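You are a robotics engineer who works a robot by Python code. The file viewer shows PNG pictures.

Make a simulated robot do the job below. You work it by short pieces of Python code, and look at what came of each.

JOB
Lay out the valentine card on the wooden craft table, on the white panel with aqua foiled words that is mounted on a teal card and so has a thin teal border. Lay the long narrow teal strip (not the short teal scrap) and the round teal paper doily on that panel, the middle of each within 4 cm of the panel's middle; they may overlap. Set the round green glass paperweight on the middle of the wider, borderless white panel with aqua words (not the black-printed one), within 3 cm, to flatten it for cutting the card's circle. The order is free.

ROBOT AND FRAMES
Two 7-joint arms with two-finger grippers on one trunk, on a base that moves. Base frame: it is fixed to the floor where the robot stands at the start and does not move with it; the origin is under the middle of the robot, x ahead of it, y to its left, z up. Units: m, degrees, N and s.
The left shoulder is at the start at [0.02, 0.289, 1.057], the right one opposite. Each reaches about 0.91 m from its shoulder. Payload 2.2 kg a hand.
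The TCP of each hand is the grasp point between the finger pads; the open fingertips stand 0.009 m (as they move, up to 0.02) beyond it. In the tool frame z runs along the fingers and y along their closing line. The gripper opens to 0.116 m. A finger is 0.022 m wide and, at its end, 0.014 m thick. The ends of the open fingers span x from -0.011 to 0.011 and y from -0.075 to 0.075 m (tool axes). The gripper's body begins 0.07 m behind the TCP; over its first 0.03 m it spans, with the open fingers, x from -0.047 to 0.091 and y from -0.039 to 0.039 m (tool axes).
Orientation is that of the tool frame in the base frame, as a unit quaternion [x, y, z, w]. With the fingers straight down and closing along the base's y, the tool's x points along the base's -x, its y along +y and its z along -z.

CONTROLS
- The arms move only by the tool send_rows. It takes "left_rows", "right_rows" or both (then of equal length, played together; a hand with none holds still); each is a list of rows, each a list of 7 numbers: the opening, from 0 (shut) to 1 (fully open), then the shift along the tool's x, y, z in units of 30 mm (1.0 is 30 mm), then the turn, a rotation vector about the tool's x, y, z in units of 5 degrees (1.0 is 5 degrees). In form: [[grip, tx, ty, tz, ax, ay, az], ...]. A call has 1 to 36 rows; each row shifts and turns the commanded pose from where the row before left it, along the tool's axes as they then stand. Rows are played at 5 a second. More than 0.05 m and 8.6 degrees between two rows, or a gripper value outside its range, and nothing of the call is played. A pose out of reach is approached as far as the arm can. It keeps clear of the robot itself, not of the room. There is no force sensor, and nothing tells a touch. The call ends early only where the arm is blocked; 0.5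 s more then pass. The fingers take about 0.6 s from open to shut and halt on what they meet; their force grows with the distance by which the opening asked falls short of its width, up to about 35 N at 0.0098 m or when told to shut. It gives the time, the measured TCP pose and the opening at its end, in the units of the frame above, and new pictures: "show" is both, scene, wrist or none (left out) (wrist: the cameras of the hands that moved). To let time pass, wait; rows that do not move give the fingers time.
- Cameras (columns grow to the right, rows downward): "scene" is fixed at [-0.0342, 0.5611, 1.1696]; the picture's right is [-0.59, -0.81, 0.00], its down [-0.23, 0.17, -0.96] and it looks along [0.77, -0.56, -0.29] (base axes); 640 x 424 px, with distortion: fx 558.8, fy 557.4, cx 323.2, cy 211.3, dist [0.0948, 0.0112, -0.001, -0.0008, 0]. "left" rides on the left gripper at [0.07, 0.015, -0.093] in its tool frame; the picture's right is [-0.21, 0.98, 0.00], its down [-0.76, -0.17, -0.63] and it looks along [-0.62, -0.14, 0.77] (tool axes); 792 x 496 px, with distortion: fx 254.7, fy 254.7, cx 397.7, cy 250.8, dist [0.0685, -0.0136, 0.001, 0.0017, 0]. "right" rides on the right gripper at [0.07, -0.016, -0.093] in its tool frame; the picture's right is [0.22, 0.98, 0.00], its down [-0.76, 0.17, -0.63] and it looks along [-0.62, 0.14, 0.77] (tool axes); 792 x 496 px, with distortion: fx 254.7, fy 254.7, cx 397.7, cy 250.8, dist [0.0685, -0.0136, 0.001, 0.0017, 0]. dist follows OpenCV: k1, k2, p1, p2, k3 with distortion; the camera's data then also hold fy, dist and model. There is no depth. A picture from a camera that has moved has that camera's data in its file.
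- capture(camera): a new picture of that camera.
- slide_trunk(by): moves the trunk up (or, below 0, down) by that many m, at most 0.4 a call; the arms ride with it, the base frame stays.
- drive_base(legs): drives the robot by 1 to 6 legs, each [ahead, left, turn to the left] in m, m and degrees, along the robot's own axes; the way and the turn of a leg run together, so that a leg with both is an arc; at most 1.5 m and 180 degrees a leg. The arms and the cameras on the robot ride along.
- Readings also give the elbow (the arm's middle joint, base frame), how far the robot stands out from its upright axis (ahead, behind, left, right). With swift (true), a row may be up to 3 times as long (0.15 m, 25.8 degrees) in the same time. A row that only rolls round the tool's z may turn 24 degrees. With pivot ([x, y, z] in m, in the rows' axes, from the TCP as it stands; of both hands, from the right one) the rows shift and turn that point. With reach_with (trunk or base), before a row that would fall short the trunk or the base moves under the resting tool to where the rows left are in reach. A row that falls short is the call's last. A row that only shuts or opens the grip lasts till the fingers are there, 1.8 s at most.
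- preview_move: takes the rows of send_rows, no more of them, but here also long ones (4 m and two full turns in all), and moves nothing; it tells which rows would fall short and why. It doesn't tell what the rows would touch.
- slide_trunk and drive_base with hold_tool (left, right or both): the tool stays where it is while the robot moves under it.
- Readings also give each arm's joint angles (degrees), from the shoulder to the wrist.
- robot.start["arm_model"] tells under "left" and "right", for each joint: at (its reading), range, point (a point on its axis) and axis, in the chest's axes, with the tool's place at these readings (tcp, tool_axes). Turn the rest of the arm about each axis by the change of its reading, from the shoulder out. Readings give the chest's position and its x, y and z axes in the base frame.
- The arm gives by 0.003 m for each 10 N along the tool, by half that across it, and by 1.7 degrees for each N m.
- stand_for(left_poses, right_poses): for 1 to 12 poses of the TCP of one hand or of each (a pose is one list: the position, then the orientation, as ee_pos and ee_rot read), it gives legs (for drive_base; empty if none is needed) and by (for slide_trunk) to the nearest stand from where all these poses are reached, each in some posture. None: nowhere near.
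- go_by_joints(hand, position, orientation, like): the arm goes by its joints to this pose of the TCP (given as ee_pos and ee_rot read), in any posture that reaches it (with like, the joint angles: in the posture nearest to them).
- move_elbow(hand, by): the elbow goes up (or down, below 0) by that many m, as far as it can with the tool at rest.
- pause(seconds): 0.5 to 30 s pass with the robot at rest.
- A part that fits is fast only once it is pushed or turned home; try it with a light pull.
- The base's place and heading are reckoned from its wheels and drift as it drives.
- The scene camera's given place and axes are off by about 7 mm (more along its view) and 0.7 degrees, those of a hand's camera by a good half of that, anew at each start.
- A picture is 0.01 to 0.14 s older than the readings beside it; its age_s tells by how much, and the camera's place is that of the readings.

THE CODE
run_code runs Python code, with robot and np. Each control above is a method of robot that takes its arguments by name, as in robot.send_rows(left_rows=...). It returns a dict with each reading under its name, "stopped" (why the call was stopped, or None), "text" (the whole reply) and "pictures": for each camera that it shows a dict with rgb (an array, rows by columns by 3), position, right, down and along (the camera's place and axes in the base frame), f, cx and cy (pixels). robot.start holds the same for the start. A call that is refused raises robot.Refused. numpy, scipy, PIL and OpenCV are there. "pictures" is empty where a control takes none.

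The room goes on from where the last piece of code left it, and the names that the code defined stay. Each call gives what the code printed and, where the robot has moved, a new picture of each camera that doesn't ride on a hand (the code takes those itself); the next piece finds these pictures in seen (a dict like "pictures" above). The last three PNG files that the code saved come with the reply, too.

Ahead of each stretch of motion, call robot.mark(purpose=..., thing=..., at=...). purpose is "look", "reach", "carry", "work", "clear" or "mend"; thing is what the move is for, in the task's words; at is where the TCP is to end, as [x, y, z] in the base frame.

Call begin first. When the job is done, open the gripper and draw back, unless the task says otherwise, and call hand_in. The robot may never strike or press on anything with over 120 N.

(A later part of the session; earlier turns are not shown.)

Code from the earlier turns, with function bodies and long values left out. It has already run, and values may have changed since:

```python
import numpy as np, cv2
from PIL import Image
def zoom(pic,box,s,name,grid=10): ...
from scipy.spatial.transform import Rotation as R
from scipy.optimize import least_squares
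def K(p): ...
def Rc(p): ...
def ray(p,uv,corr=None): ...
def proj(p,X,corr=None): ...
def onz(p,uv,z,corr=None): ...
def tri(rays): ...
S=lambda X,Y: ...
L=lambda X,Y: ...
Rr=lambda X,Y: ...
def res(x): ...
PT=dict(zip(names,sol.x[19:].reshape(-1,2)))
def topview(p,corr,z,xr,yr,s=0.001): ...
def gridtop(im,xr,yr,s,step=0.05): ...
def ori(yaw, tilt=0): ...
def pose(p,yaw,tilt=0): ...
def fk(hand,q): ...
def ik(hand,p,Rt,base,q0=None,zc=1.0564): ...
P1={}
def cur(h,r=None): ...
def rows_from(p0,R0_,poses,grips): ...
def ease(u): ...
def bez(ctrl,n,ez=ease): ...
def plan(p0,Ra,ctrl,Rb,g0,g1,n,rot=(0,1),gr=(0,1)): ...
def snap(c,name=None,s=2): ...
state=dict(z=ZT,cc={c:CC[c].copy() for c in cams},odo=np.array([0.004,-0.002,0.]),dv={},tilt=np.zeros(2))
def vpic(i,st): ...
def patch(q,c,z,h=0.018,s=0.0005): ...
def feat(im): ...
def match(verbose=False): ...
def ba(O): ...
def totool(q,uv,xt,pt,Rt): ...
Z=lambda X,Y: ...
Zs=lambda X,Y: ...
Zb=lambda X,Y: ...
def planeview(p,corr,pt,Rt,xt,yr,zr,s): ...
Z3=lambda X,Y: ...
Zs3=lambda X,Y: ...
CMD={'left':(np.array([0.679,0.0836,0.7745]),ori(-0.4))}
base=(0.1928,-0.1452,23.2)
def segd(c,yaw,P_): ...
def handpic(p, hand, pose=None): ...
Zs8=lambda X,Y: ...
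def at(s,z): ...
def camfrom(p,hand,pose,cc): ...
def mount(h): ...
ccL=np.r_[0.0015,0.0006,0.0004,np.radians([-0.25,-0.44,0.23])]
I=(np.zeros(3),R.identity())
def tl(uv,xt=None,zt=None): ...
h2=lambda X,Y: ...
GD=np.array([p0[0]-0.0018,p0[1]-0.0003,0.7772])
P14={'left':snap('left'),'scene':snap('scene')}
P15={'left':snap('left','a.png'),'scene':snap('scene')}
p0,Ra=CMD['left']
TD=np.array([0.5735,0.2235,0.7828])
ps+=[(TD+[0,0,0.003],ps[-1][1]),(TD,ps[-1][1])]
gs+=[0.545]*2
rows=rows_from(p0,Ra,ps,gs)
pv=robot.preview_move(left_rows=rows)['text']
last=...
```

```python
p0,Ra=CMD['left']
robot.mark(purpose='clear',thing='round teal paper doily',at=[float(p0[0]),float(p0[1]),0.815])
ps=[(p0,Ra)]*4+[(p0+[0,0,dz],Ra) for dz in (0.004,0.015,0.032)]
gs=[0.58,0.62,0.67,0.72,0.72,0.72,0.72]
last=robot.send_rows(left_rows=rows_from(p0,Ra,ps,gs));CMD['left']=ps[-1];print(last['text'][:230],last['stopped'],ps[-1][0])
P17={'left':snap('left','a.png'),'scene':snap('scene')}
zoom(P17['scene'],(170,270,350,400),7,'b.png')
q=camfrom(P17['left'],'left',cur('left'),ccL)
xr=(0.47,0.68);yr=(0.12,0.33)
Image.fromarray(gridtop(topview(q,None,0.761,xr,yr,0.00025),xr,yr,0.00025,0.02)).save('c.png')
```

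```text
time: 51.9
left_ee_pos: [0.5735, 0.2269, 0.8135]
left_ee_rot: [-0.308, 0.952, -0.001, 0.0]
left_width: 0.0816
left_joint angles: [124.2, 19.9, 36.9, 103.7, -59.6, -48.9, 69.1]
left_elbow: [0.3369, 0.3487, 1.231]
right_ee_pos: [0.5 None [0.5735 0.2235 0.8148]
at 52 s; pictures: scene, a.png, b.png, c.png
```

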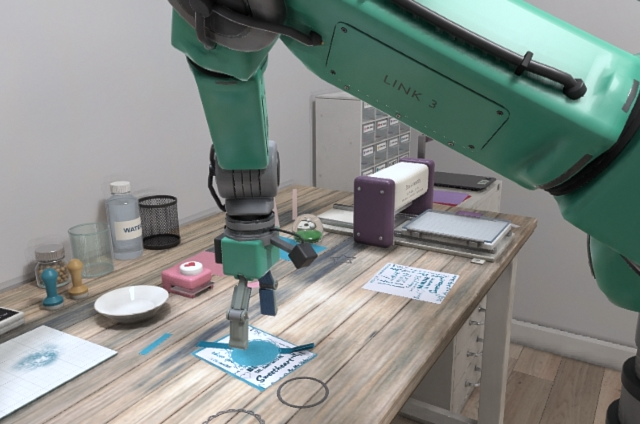

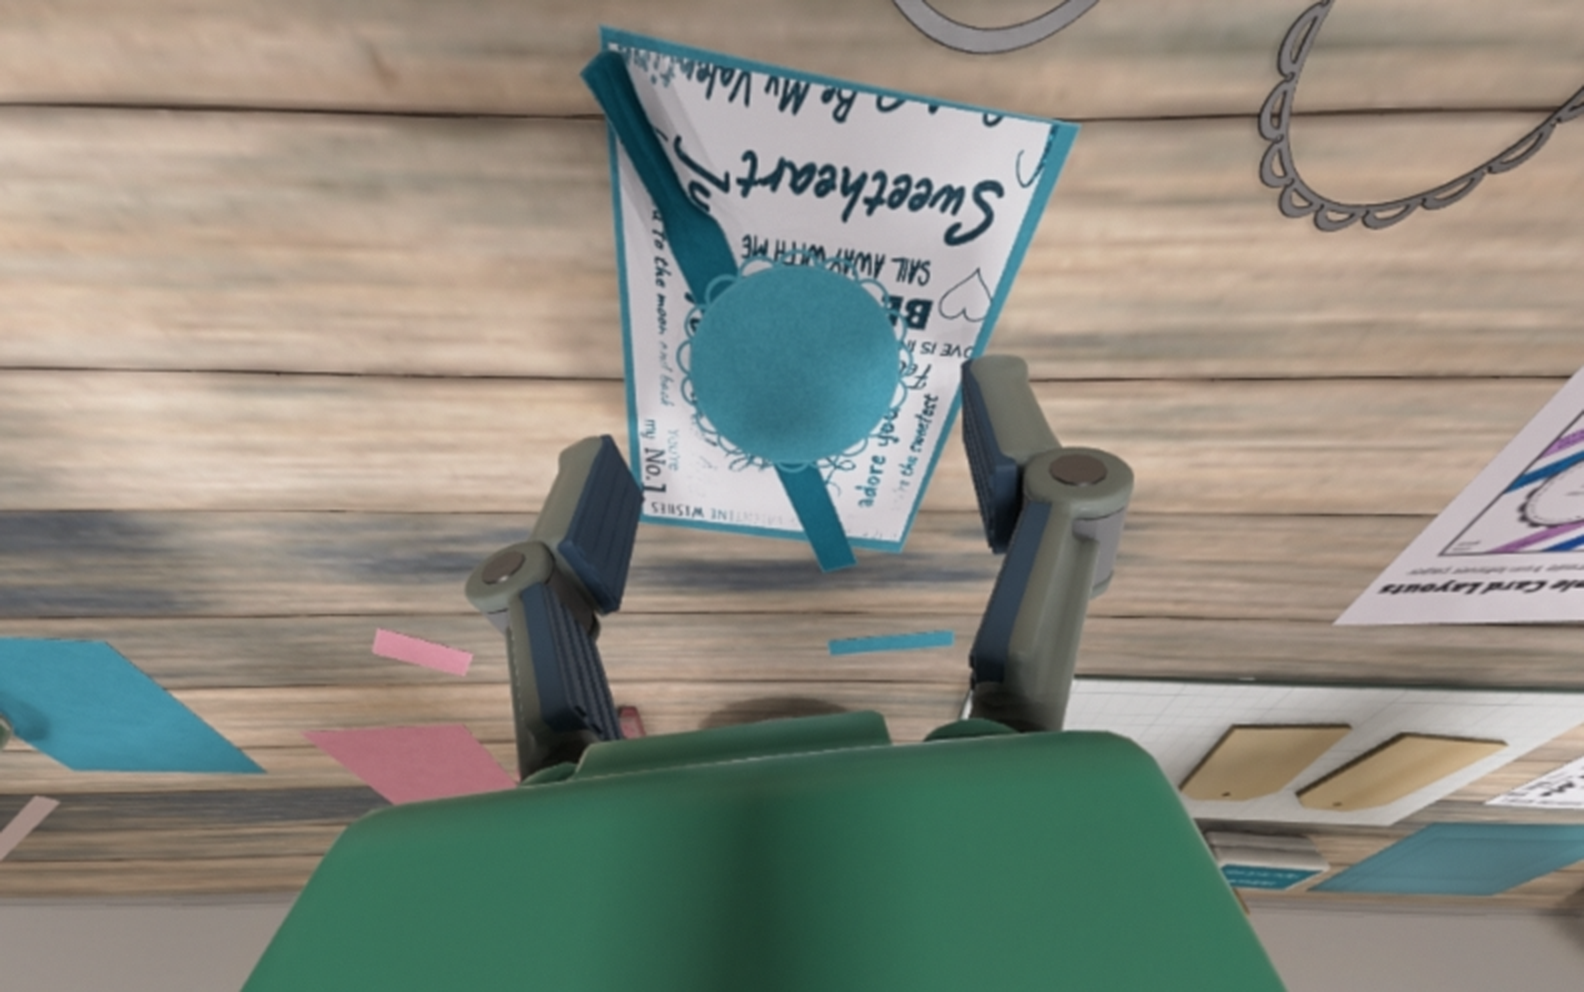

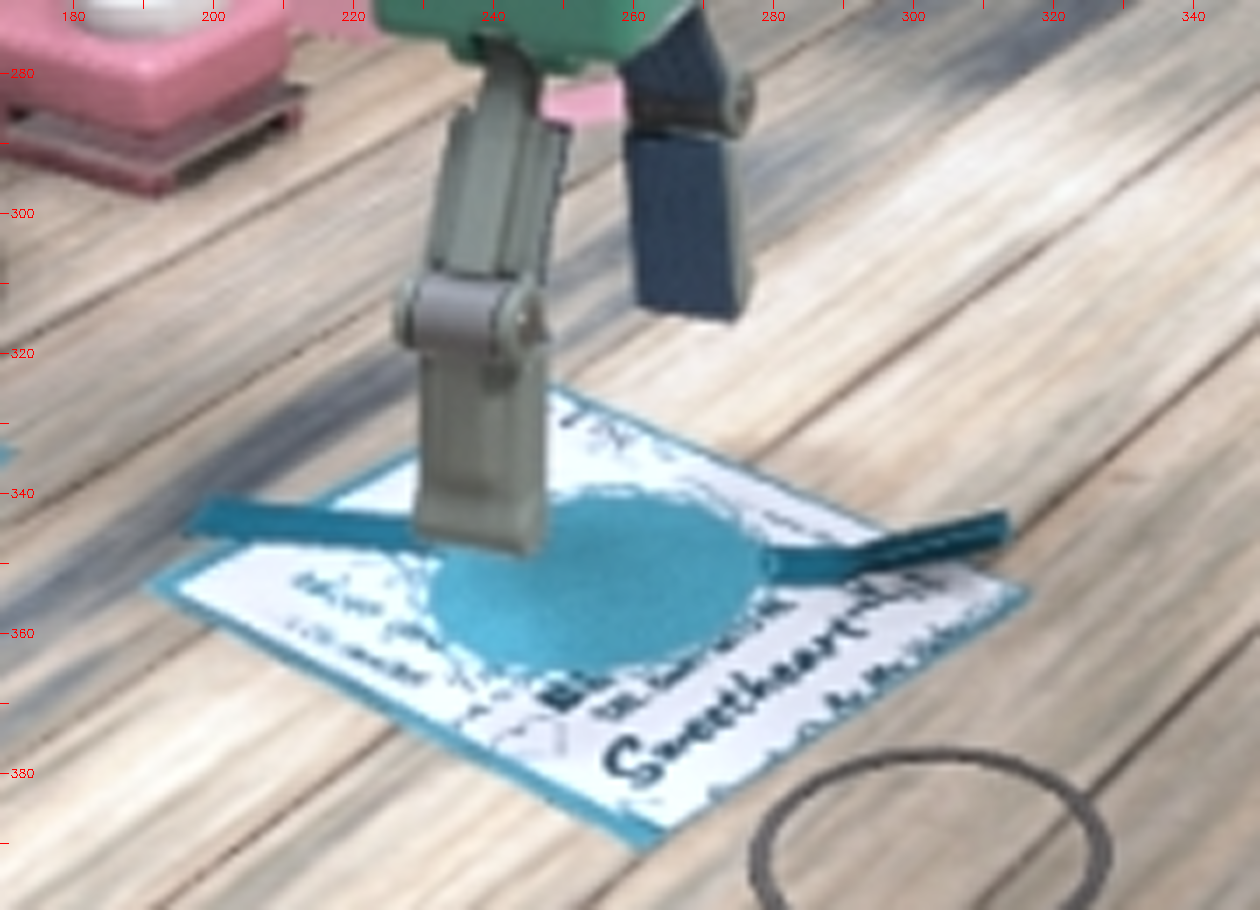

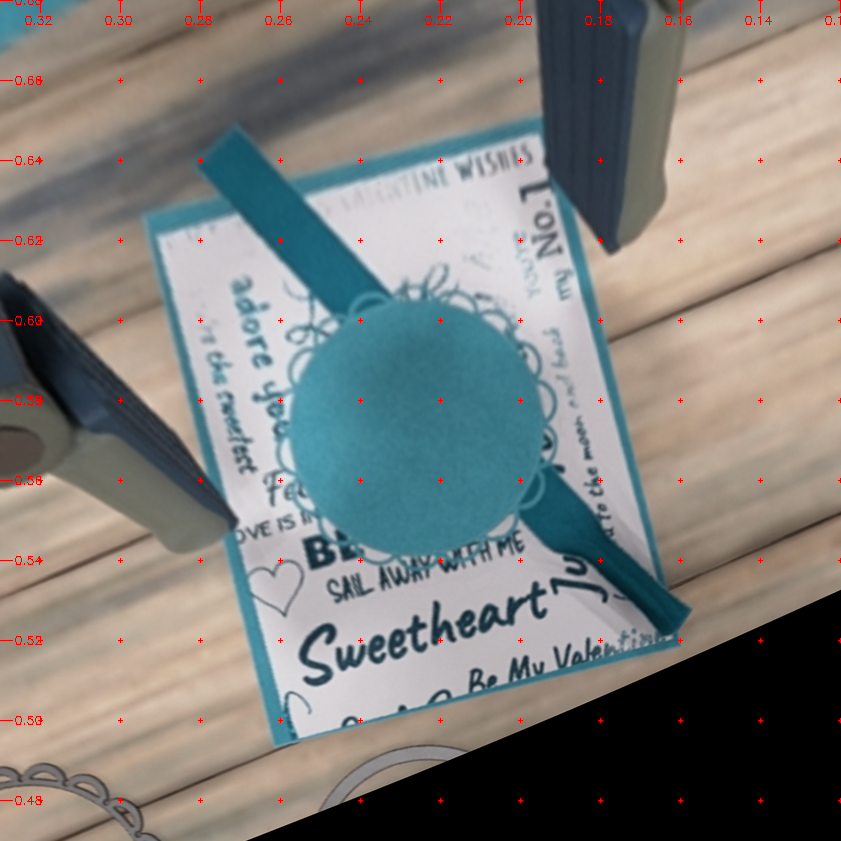

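```python
p0,Ra=CMD['left']
tg=np.array([0.535,0.30,0.95])
robot.mark(purpose='clear',thing='round teal paper doily',at=list(map(float,tg)))
ps,gs=plan(p0,Ra,[p0+[0,0.0,0.08],tg],ori(25),0.72,1.0,6,gr=(0.2,1))
last=robot.send_rows(left_rows=rows_from(p0,Ra,ps,gs));CMD['left']=ps[-1];print(last['text'][:330],last['stopped'])
PR={'right':snap('right'),'scene':snap('scene'),'left':snap('left')}
zoom(PR['scene'],(280,205,335,250),20,'a.png',grid=5)
zoom(P1['left'],(10,220,115,290),10,'b.png')
zoom(PR['right'],(250,160,400,310),7,'c.png')
```

```text
time: 53.7
left_ee_pos: [0.5364, 0.3002, 0.9493]
left_ee_rot: [-0.214, 0.977, -0.003, 0.002]
left_width: 0.1145
left_joint angles: [138.4, 35.1, 40.1, 105.0, -54.9, -67.1, 46.8]
left_elbow: [0.2272, 0.3923, 1.2721]
right_ee_pos: [0.5962, -0.1558, 1.0583]
right_ee_rot: [-0.202, 0.979, 0.0, -0.001]
right_width: 0.1146
right_joint  None
at 54 s; pictures: scene, a.png, b.png, c.png
```

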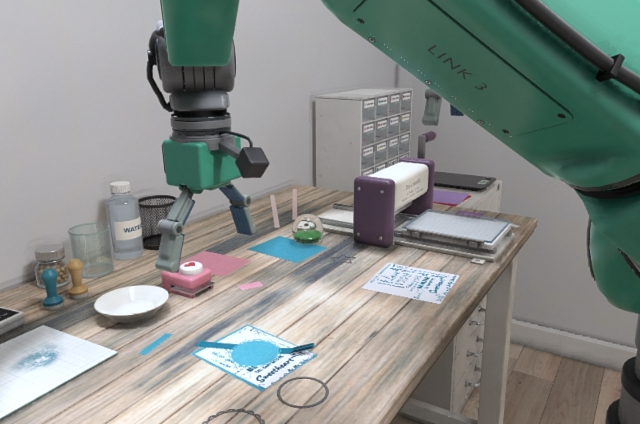

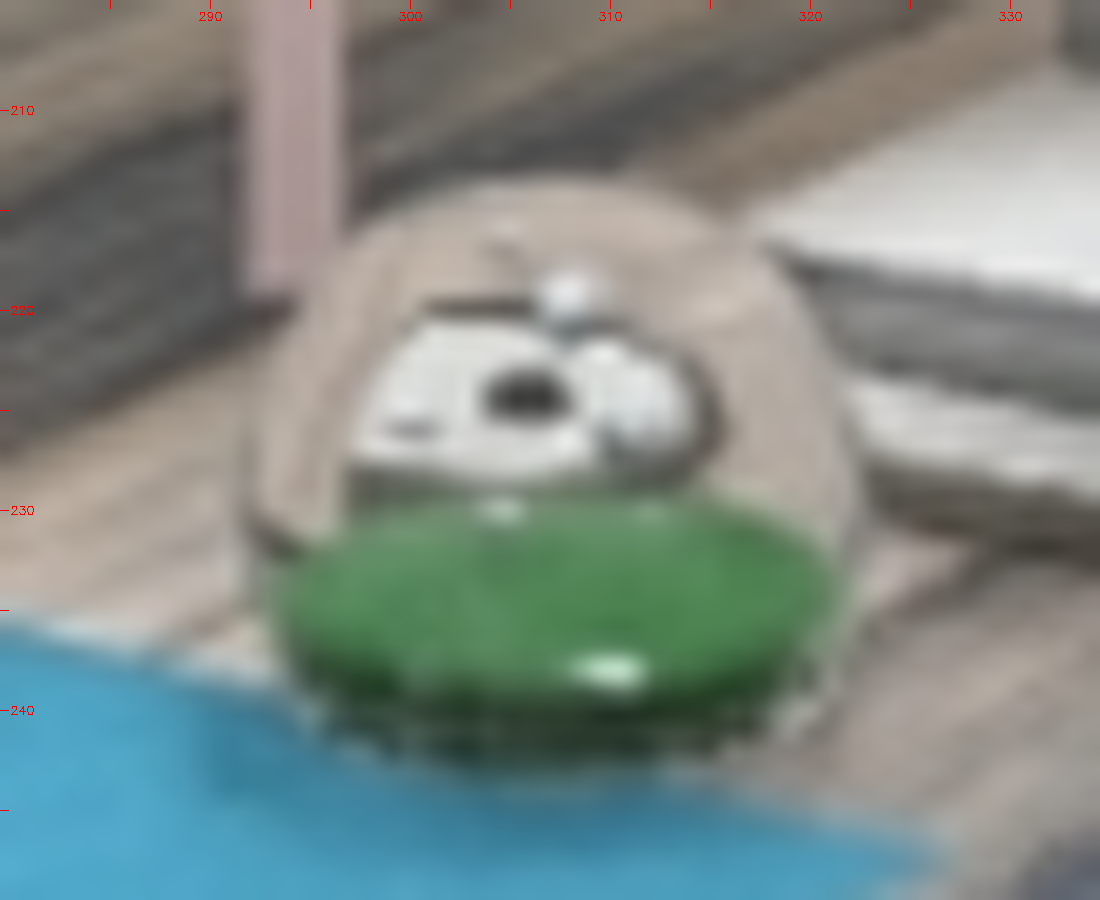

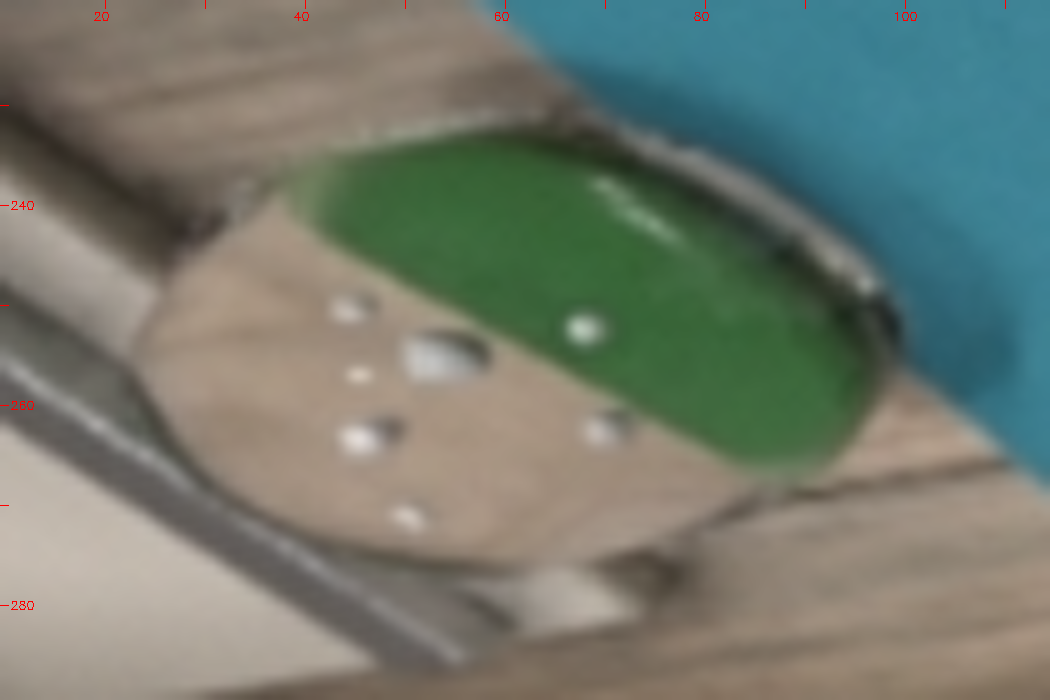

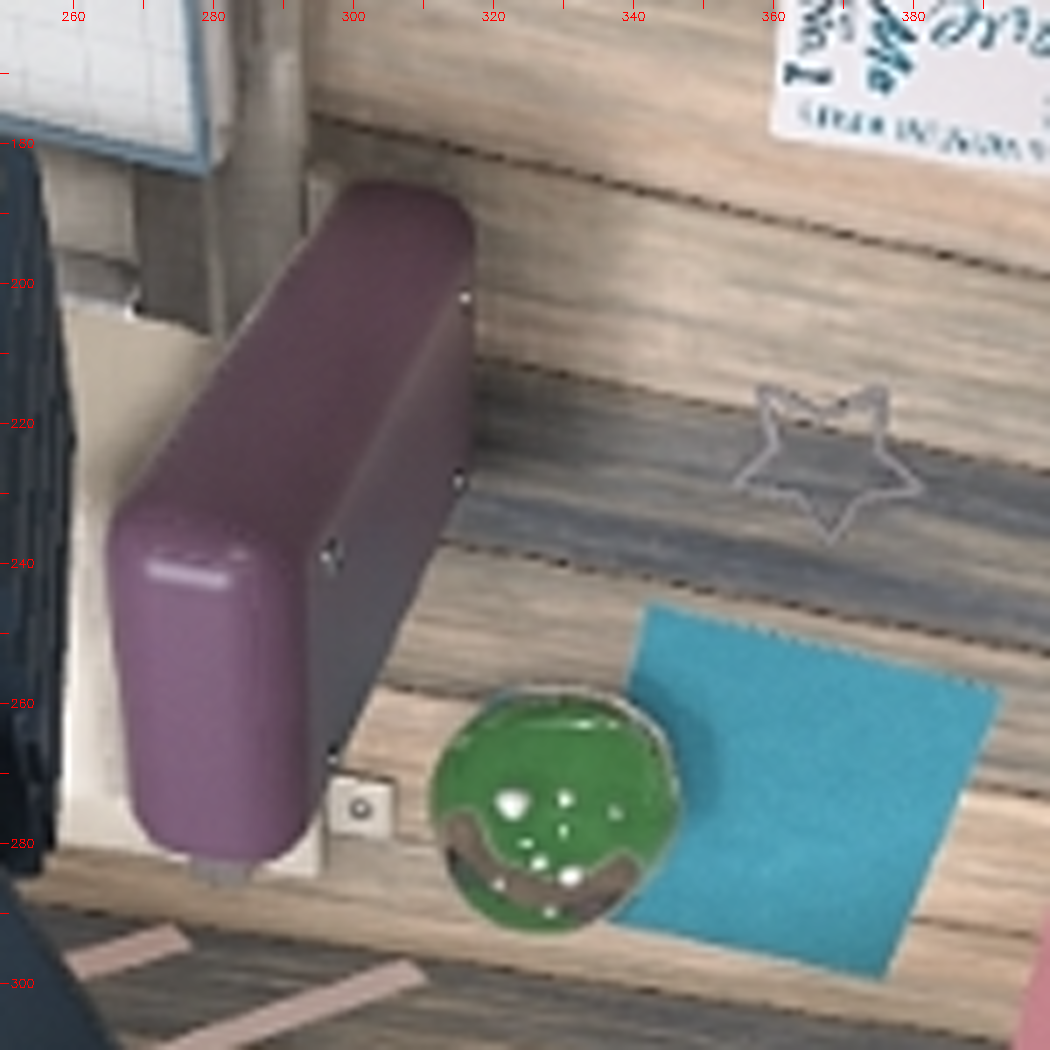

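```python
qs=vpic(0,state);qr=vpic(4,state);ql=vpic(3,state)
a=lambda X,Y:(280+X/20-.5,205+Y/20-.5);b=lambda X,Y:(10+X/10-.5,220+Y/10-.5);c=lambda X,Y:(290+X/10-.5,235+Y/10-.5)
sil={'s':(qs,[a(*p) for p in [(560,170),(400,205),(300,305),(245,420),(232,520),(255,630),(340,735),(540,785),(740,758),(830,690),(868,540),(845,390),(780,265),(680,195)]]),
'l':(ql,[b(*p) for p in [(130,370),(175,270),(270,185),(380,128),(540,108),(700,145),(830,225),(903,330),(880,410),(780,490),(560,568),(380,555),(220,490)]]),
'r':(qr,[c(*p) for p in [(218,385),(250,290),(330,235),(400,226),(500,248),(560,310),(581,390),(545,490),(475,565),(385,588),(290,555),(235,470)]])}
ph=np.linspace(0,2*np.pi,90,endpoint=False)
def shape(x):
    cx,cy,Rr_,zc,ht,hb=x
    t=np.linspace(0,np.pi/2,25);pr=[(Rr_*np.cos(u),zc+ht*np.sin(u)) for u in t]
    for z in np.linspace(0,zc,12): pr.append((Rr_*np.sqrt(max(1e-4,1-((zc-z)/hb)**2)),z))
    return np.array([[cx+r*np.cos(p),cy+r*np.sin(p),state['z']+z] for r,z in pr for p in ph])
def f(x):
    X=shape(x);r=[]
    for k,(q,uvs) in sil.items():
        h=cv2.convexHull(proj(q,X).astype(np.float32))
        r+=[cv2.pointPolygonTest(h,(float(u),float(v)),True) for u,v in uvs]
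    return np.array(r)
s=least_squares(f,[0.912,-0.098,0.033,0.018,0.04,0.03],x_scale=0.001,diff_step=[1e-4,1e-3,3e-3,1e-2,3e-3,1e-2]);print(s.x.round(4),np.sqrt(np.mean(s.fun**2)))
PW=s.x
# machine side plate: screws
cz=lambda X,Y:(250+X/7-.5,160+Y/7-.5)
scr={'low near':[(qs,S(1004,241)),(vpic(1,state),L(444,1015)),(qr,cz(464,297))],'low far':[(qs,S(892,220)),(vpic(1,state),L(552,1067)),(qr,cz(459,481))],
'top near':[(qs,(764/2,383/2)),(vpic(1,state),(186/2,683/2)),(qr,cz(330,555))],'top far':[(qs,(721/2,377/2)),(vpic(1,state),(267/2,712/2)),(qr,cz(333,760))]}
n_=np.array([np.cos(np.radians(22.8)),np.sin(np.radians(22.8)),0]);t_=np.array([-n_[1],n_[0],0])
for k,v in scr.items():
    X=tri([ray(q,uv) for q,uv in v]);d=X-[PW[0],PW[1],0];print(k,X.round(3),'rel n,t',round(d@n_,3),round(d@t_,3))
xr=(0.5,0.74);yr=(-0.25,0.0)
Image.fromarray(gridtop(topview(camfrom(PR['right'],'right',cur('right'),state['cc']['right']),None,0.760,xr,yr,0.0003),xr,yr,0.0003,0.02)).save('c.png')
print(np.mean([onz(qr,uv,state['z']) for uv in [(737/2,145/2),(940/2,184/2),(881/2,382/2),(722/2,358/2)]],0))
```

```text
[ 0.9121 -0.0978  0.0347  0.0203  0.0416  0.0292] 0.46173736043753594
low near [ 0.777 -0.189  0.783] rel n,t -0.16 -0.031
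low far [ 0.825 -0.168  0.783] rel n,t -0.108 -0.031
top near [ 0.777 -0.189  0.883] rel n,t -0.16 -0.032
top far [ 0.825 -0.169  0.883] rel n,t -0.108 -0.032
[ 0.61951267 -0.11922214  0.75899032]
at 54 s; pictures: c.png
```

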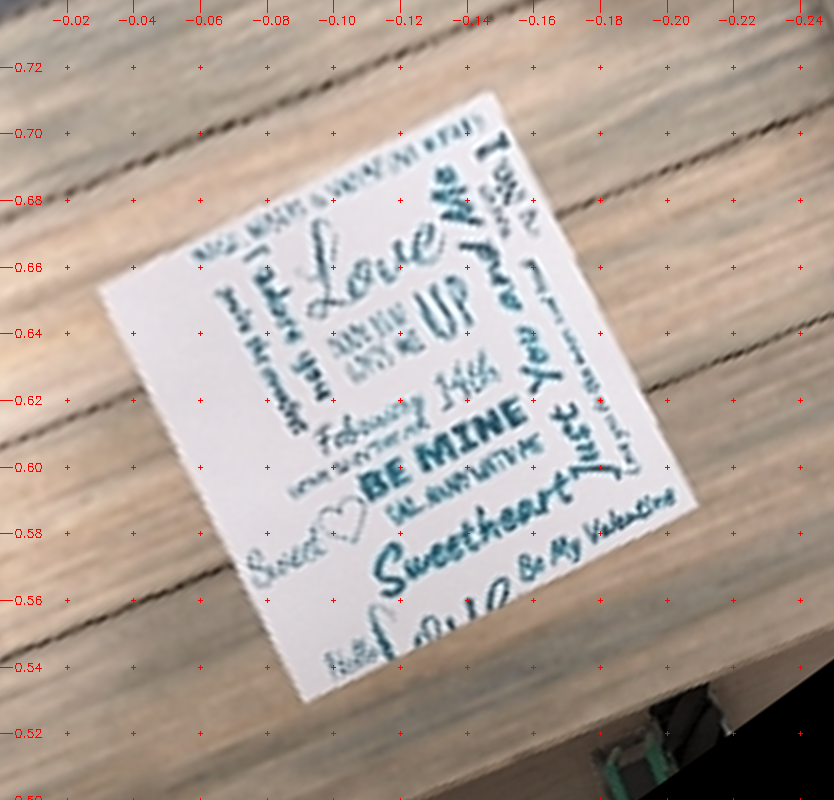

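```python
PWc=np.array([PW[0],PW[1],0])
def boxd(X,lo,hi):
    d=X-PWc;L_=np.c_[d@n_,d@t_,X[:,2]];return np.linalg.norm(np.maximum(0,np.maximum(np.array(lo)-L_,L_-np.array(hi))),axis=1).min()
def gpts(hw):
    g=[]
    for x in (-.013,.013):
        for y in (-hw,hw):
            for z in (0.019,0,-.03,-.045): g.append([x,y,z])
    for x in (-.047,0,.03):
        for y in (-.04,0,.04):
            for z in (-.07,-.1,-.13): g.append([x,y,z])
    for x in (.05,.07,.1):
        for y in (-.04,.005):
            for z in (-.075,-.1,-.125): g.append([x,y,z])
    for a_ in np.linspace(0,6.28,12):
        for z in (-.14,-.2,-.25): g.append([.05*np.cos(a_),.05*np.sin(a_),z])
    return np.array(g)
def clear(ps,hw):
    return [(round(boxd(p+Rm.apply(gpts(hw)),(-.177,-.35,0.7),(-.091,-.030,0.912)),3),round(boxd(p+Rm.apply(gpts(hw)),(-.45,-.3,0.7),(.12,-.07,0.795)),3)) for p,Rm in ps]
p0,Ra=cur('right');CMD['right']=(p0,Ra)
GP=np.array([PW[0],PW[1],0.786]);yawP=-3
hov=GP+[0,0,0.075]
ps,gs=plan(p0,Ra,[[0.78,-0.08,1.03],[GP[0],GP[1]+0.01,0.98],hov],ori(yawP),1.0,0.78,14,rot=(0,0.7),gr=(0.2,0.8))
print(np.round([p for p,_ in ps],3));print(clear(ps+[(GP,ori(yawP))],0.064))
rows=rows_from(p0,Ra,ps,gs)
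ext=ps+[(GP,ori(yawP)),(np.array([0.88,-0.06,0.85]),ori(0)),(np.array([0.7,-0.07,0.85]),ori(10)),(np.array([0.6195,-0.119,0.787]),ori(20))]
print(robot.preview_move(right_rows=rows_from(p0,Ra,ext,[1]*len(ext)))['text'])
q0=last['right_joint angles']
for p,Rm in ext[1::2]:
    q0,e=ik('right',p,Rm,base,q0=q0);el=fk('right',q0)[2];el=R.from_euler('z',23.2,degrees=True).apply(el+[0.0033,0,0])+[base[0],base[1],1.056];print(p.round(3),q0.round(0),el.round(3))
```

```text
[[ 0.613 -0.149  1.056]
 [ 0.634 -0.141  1.052]
 [ 0.66  -0.132  1.047]
 [ 0.689 -0.123  1.041]
 [ 0.721 -0.114  1.033]
 [ 0.755 -0.106  1.023]
 [ 0.789 -0.099  1.01 ]
 [ 0.822 -0.095  0.994]
 [ 0.852 -0.092  0.975]
 [ 0.877 -0.092  0.952]
 [ 0.896 -0.093  0.927]
 [ 0.906 -0.094  0.901]
 [ 0.911 -0.096  0.879]
 [ 0.912 -0.098  0.861]]
[(np.float64(0.168), np.float64(0.253)), (np.float64(0.153), np.float64(0.249)), (np.float64(0.135), np.float64(0.244)), (np.float64(0.119), np.float64(0.237)), (np.float64(0.105), np.float64(0.228)), (np.float64(0.094), np.float64(0.217)), (np.float64(0.08), np.float64(0.203)), (np.float64(0.063), np.float64(0.186)), (np.float64(0.045), np.float64(0.165)), (np.float64(0.03), np.float64(0.141)), (np.float64(0.038), np.float64(0.114)), (np.float64(0.048), np.float64(0.088)), (np.float64(0.05), np.float64(0.065)), (np.float64(0.036), np.float64(0.047)), (np.float64(0.027), np.float64(0.007))]
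every row is in reach
[ 0.634 -0.141  1.052] [163.  10.  28. 110. -18. -61.  38.] [ 0.461 -0.396  1.396]
[ 0.689 -0.123  1.041] [156.   7.  26. 100. -18. -62.  39.] [ 0.495 -0.366  1.378]
[ 0.755 -0.106  1.023] [147.   5.  23.  87. -18. -65.  40.] [ 0.536 -0.335  1.347]
[ 0.822 -0.095  0.994] [136.   3.  20.  72. -18. -68.  42.] [ 0.579 -0.307  1.301]
[ 0.877 -0.092  0.952] [125.   3.  19.  58. -18. -70.  41.] [ 0.615 -0.286  1.245]
[ 0.906 -0.094  0.901] [117.   3.  18.  50. -18. -70.  39.] [ 0.637 -0.277  1.198]
[ 0.912 -0.098  0.861] [113.   3.  17.  49. -19. -66.  38.] [ 0.646 -0.275  1.175]
[ 0.88 -0.06  0.85] [114.  -1.  19.  54. -19. -63.  40.] [ 0.634 -0.255  1.182]
[ 0.62  -0.119  0.787] [137.  -7.  20. 118. -24. -21.  46.] [ 0.548 -0.245  1.299]
at 54 s; pictures: scene
```

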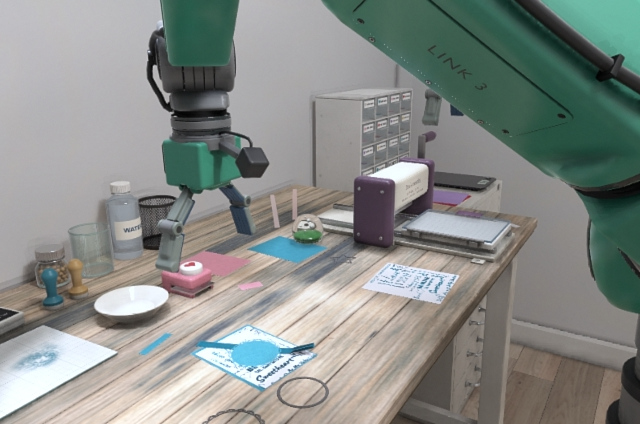

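```python
robot.mark(purpose='reach',thing='round green glass paperweight',at=list(map(float,GP)))
last=robot.send_rows(right_rows=rows);CMD['right']=ps[-1];print(last['text'][200:480],last['stopped'])
P18={'right':snap('right','a.png'),'scene':snap('scene')}
zoom(P18['scene'],(240,120,420,280),6,'b.png')
```

```text
.3954, 1.2703]
right_ee_pos: [0.9116, -0.097, 0.8646]
right_ee_rot: [0.028, 1.0, -0.001, 0.003]
right_width: 0.0892
right_joint angles: [116.5, 3.9, 17.9, 54.5, -19.9, -64.3, 40.0]
right_elbow: [0.6465, -0.2832, 1.1945]
right joints allow a turn about the tool's z of: [150.0, -22 None
at 58 s; pictures: scene, a.png, b.png
```

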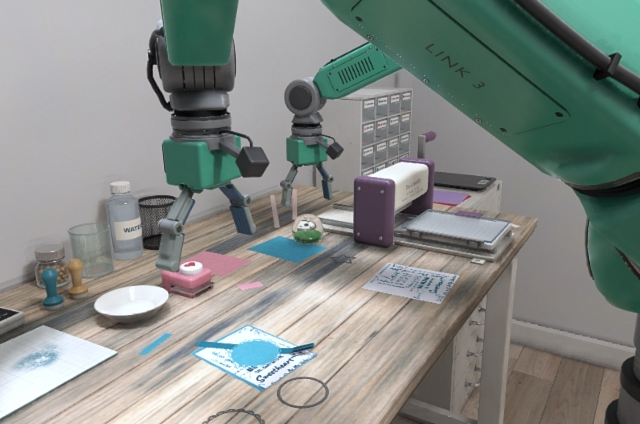

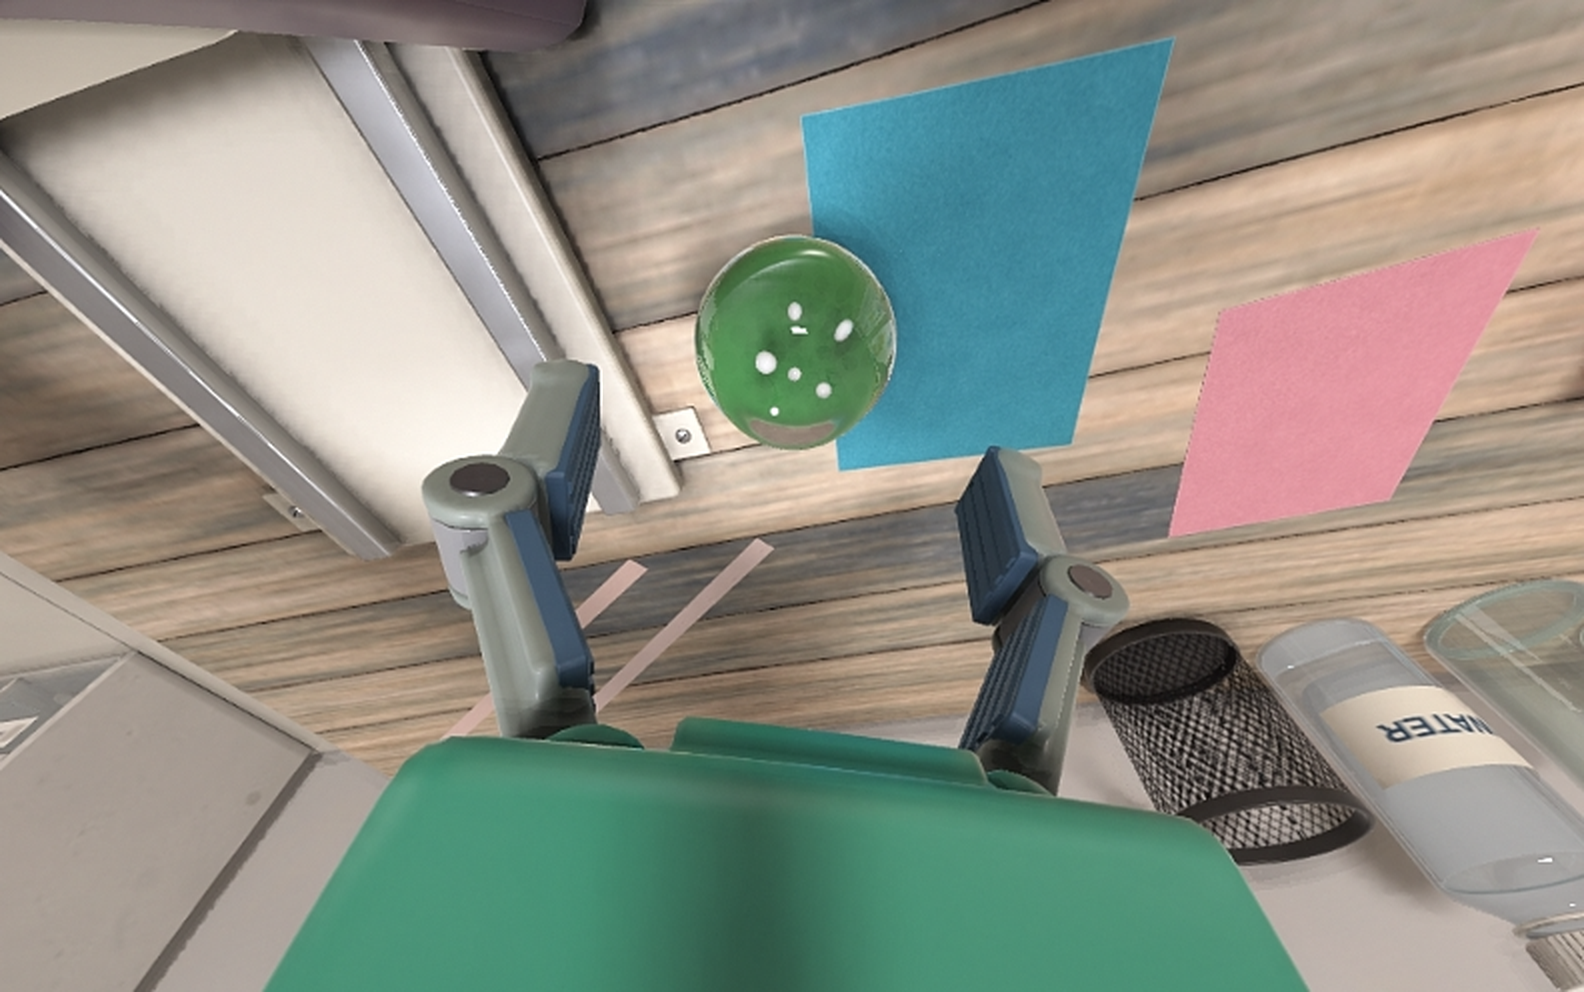

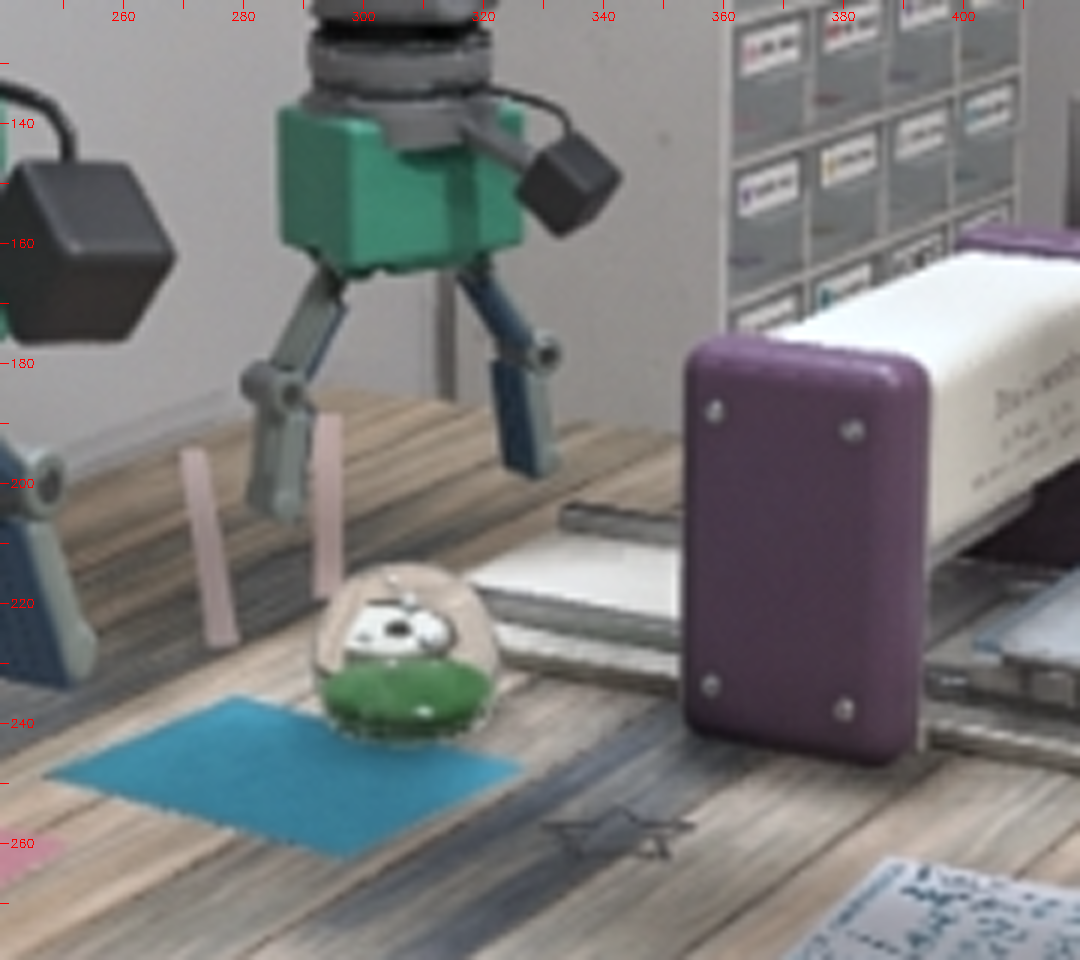

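```python
ccR=state['cc']['right']
pose18=cur('right');q=camfrom(P18['right'],'right',pose18,ccR)
uvs=[h2(*p) for p in [(695,340),(712,282),(750,245),(797,233),(850,250),(885,288),(899,340),(885,395),(845,437),(797,450),(745,432),(710,392)]]
def f2(x):
    X=shape(np.r_[x[:2],PW[2:]]);h=cv2.convexHull(proj(q,X).astype(np.float32))
    return np.array([cv2.pointPolygonTest(h,(float(u),float(v)),True) for u,v in uvs])
s=least_squares(f2,PW[:2],x_scale=.001,diff_step=[1e-4,1e-3]);print(s.x,s.fun.round(1))
pt,Rt=pose18
print('in tool',Rt.inv().apply(np.r_[s.x,0.78]-pt))
qt=camfrom(P18['right'],'right',I,ccR)
for nm,uv,xt in [('near a',h2(599,368),.0105),('near b',h2(989,449),.0105),('far b',h2(954,506),-.0105)]: print(nm,tl(uv,xt).round(4))
for uv in [(482,55),(612,330),(655,415),(680,495)]:
    for z in (0.76,0.772):
        X=onz(q,h2(*uv),z);print(uv,X.round(3),round((X-np.r_[s.x,0])@n_,3),round((X-np.r_[s.x,0])@t_,3))
for uv in [(803,117),(1174,38),(840,470),(1072,444)]: print(onz(q,h2(*uv),0.76).round(4))
print(PT['T_nr'],PT['T_nl'],PT['T_fr'],PT['T_fl'])
```

```text
[ 0.91401767 -0.09597122] [-1.8 -1.  -0.7 -0.5  0.2 -0.4 -1.5 -1.3 -1.3 -1.2 -0.2 -0.4]
in tool [-0.00184435  0.00131733  0.08461044]
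near a [ 0.0105 -0.0473  0.0157]
near b [0.0105 0.0475 0.014 ]
far b [-0.0105  0.0481  0.0166]
(482, 55) [ 0.855 -0.197  0.76 ] -0.094 -0.07
(482, 55) [ 0.854 -0.191  0.772] -0.092 -0.065
(612, 330) [ 0.929 -0.167  0.76 ] -0.014 -0.071
(612, 330) [ 0.923 -0.163  0.772] -0.018 -0.066
(655, 415) [ 0.964 -0.151  0.76 ] 0.025 -0.07
(655, 415) [ 0.956 -0.149  0.772] 0.019 -0.065
(680, 495) [ 1.008 -0.14   0.76 ] 0.069 -0.077
(680, 495) [ 0.998 -0.138  0.772] 0.061 -0.071
[ 0.8523 -0.1046  0.76  ]
[ 0.821  -0.0062  0.76  ]
[ 0.9796 -0.0645  0.76  ]
[0.9485 0.0349 0.76  ]
[ 0.84546308 -0.10365614] [ 0.81277492 -0.00498953] [ 0.9718017  -0.06449191] [0.94018897 0.03474004]
at 58 s; pictures: none, as the robot has not moved
```

```python
p0,Ra=CMD['right']
GPc=p0+np.array([0.0028,0.001,0.7855-0.8646])
ps=[(p0+(GPc-p0)*np.array([min(1,2*u),min(1,2*u),u]),Ra) for u in (0.2,0.48,0.75,0.92,1.0)]
gs=[0.75]*5
ps+=[(GPc,Ra)]*3;gs+=[0.66,0.58,0.49]
last=robot.send_rows(right_rows=rows_from(p0,Ra,ps,gs));CMD['right']=ps[-1];print(last['text'][200:480],last['stopped'])
P19={'right':snap('right','a.png'),'scene':snap('scene')}
zoom(P19['scene'],(260,160,380,270),8,'b.png')
```

```text
.3961, 1.274]
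right_ee_pos: [0.9152, -0.0993, 0.7848]
right_ee_rot: [0.026, 1.0, -0.001, -0.001]
right_width: 0.0665
right_joint angles: [107.9, 4.0, 18.2, 51.3, -21.6, -59.2, 39.8]
right_elbow: [0.6597, -0.2735, 1.1419]
right joints allow a turn about the tool's z of: [150.0, -2 None
at 61 s; pictures: scene, a.png, b.png
```

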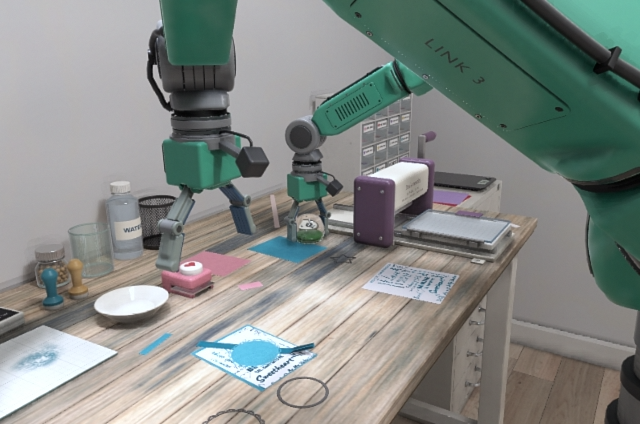

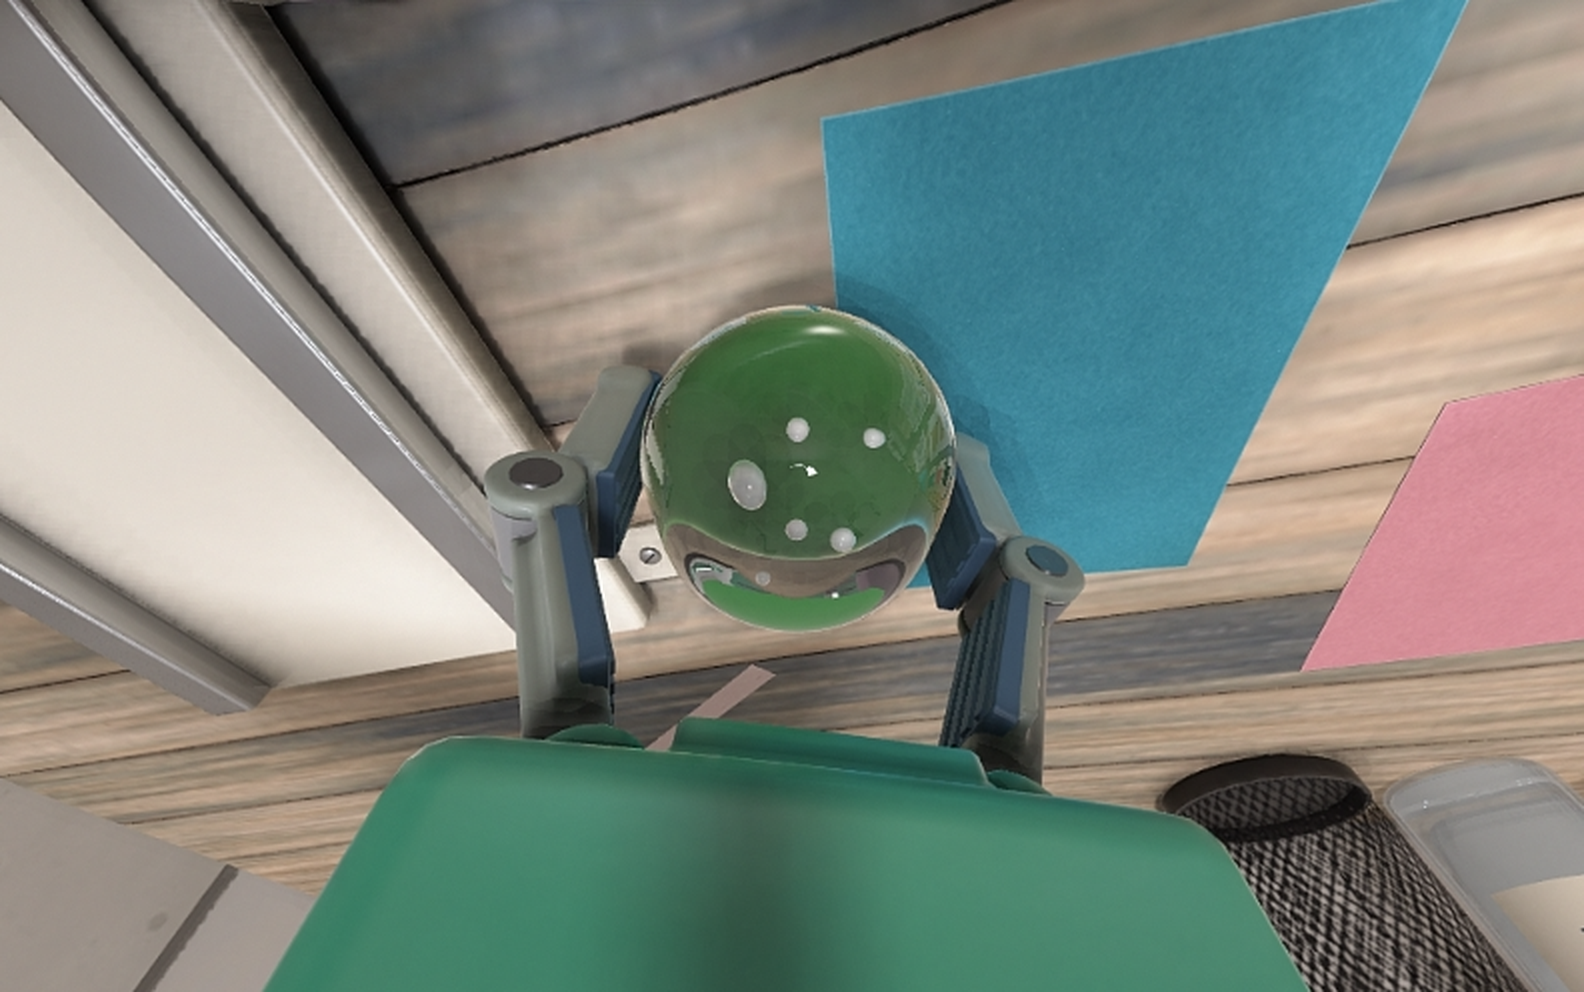

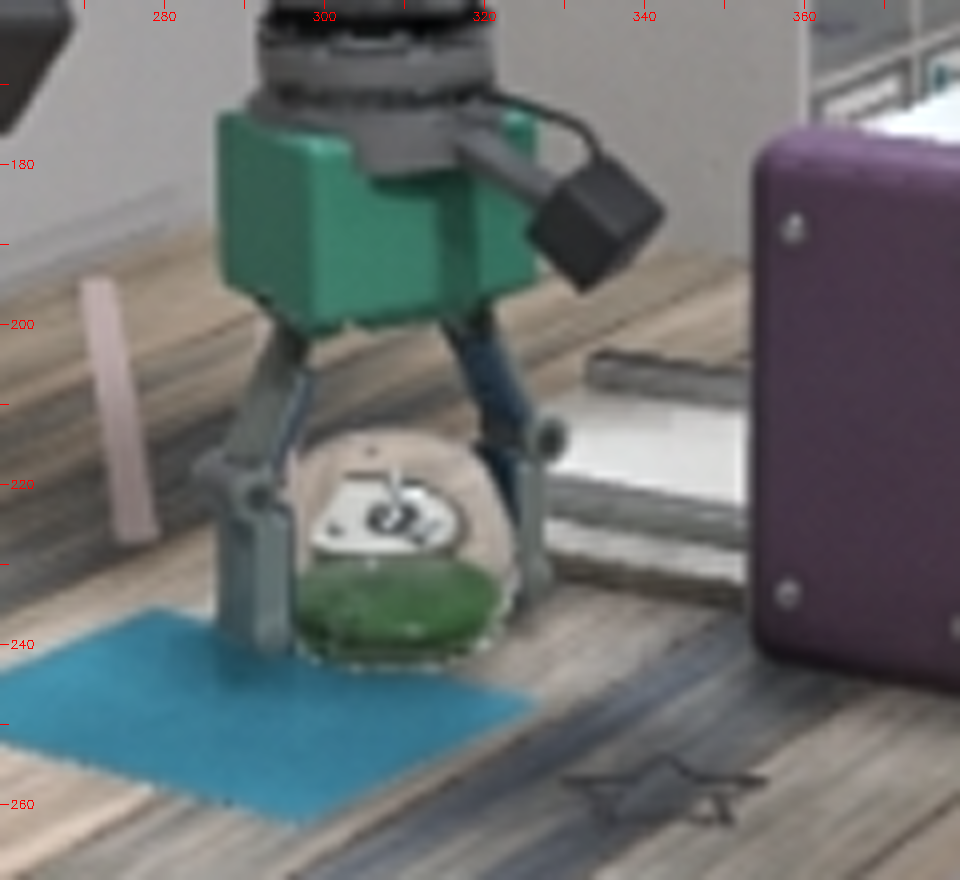

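```python
p0,Ra=CMD['right']
cB=np.array([0.620,-0.1195])
hov=np.array([cB[0],cB[1]+0.002,0.803])
robot.mark(purpose='carry',thing='round green glass paperweight',at=[0.620,-0.1195,0.785])
up=[(p0+[0,0,dz],Ra) for dz in (0.005,0.017)]
ps,gs=plan(up[-1][0],Ra,[p0+[0,0.005,0.07],[0.87,0.0,0.85],[0.70,-0.04,0.85],[cB[0],cB[1],0.86],hov],ori(12),0.49,0.49,15,rot=(0.4,0.95))
ps=up+ps;gs=[0.49]*len(ps)
print(np.round([p for p,_ in ps],3));print([float(c[0]) for c in clear(ps,0.056)])
rows=rows_from(p0,Ra,ps,gs)
pv=robot.preview_move(right_rows=rows)['text'];print(pv)
if 'every row' in pv and min(c[0] for c in clear(ps,0.056))>0.02:
    last=robot.send_rows(right_rows=rows);CMD['right']=ps[-1];print(last['text'][200:480],last['stopped'])
    P20={'right':snap('right','a.png'),'scene':snap('scene')}
    zoom(P20['scene'],(340,200,480,320),8,'b.png')
```

```text
[[ 0.915 -0.097  0.787]
 [ 0.915 -0.097  0.799]
 [ 0.913 -0.093  0.813]
 [ 0.905 -0.083  0.826]
 [ 0.89  -0.07   0.835]
 [ 0.868 -0.06   0.841]
 [ 0.842 -0.053  0.845]
 [ 0.813 -0.05   0.848]
 [ 0.783 -0.052  0.849]
 [ 0.753 -0.056  0.849]
 [ 0.724 -0.064  0.848]
 [ 0.697 -0.074  0.847]
 [ 0.672 -0.085  0.844]
 [ 0.65  -0.097  0.838]
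 [ 0.633 -0.108  0.83 ]
 [ 0.623 -0.116  0.817]
 [ 0.62  -0.118  0.803]]
[0.028, 0.028, 0.032, 0.042, 0.049, 0.047, 0.052, 0.056, 0.066, 0.073, 0.077, 0.08, 0.084, 0.087, 0.093, 0.097, 0.098]
every row is in reach
.3935, 1.273]
right_ee_pos: [0.6183, -0.1195, 0.8035]
right_ee_rot: [-0.105, 0.994, 0.003, -0.002]
right_width: 0.0665
right_joint angles: [139.8, -5.5, 21.1, 120.5, -25.6, -21.6, 54.8]
right_elbow: [0.5433, -0.2607, 1.3108]
right joints allow a turn about the tool's z of: [80.0, None
at 65 s; pictures: scene, a.png, b.png
```

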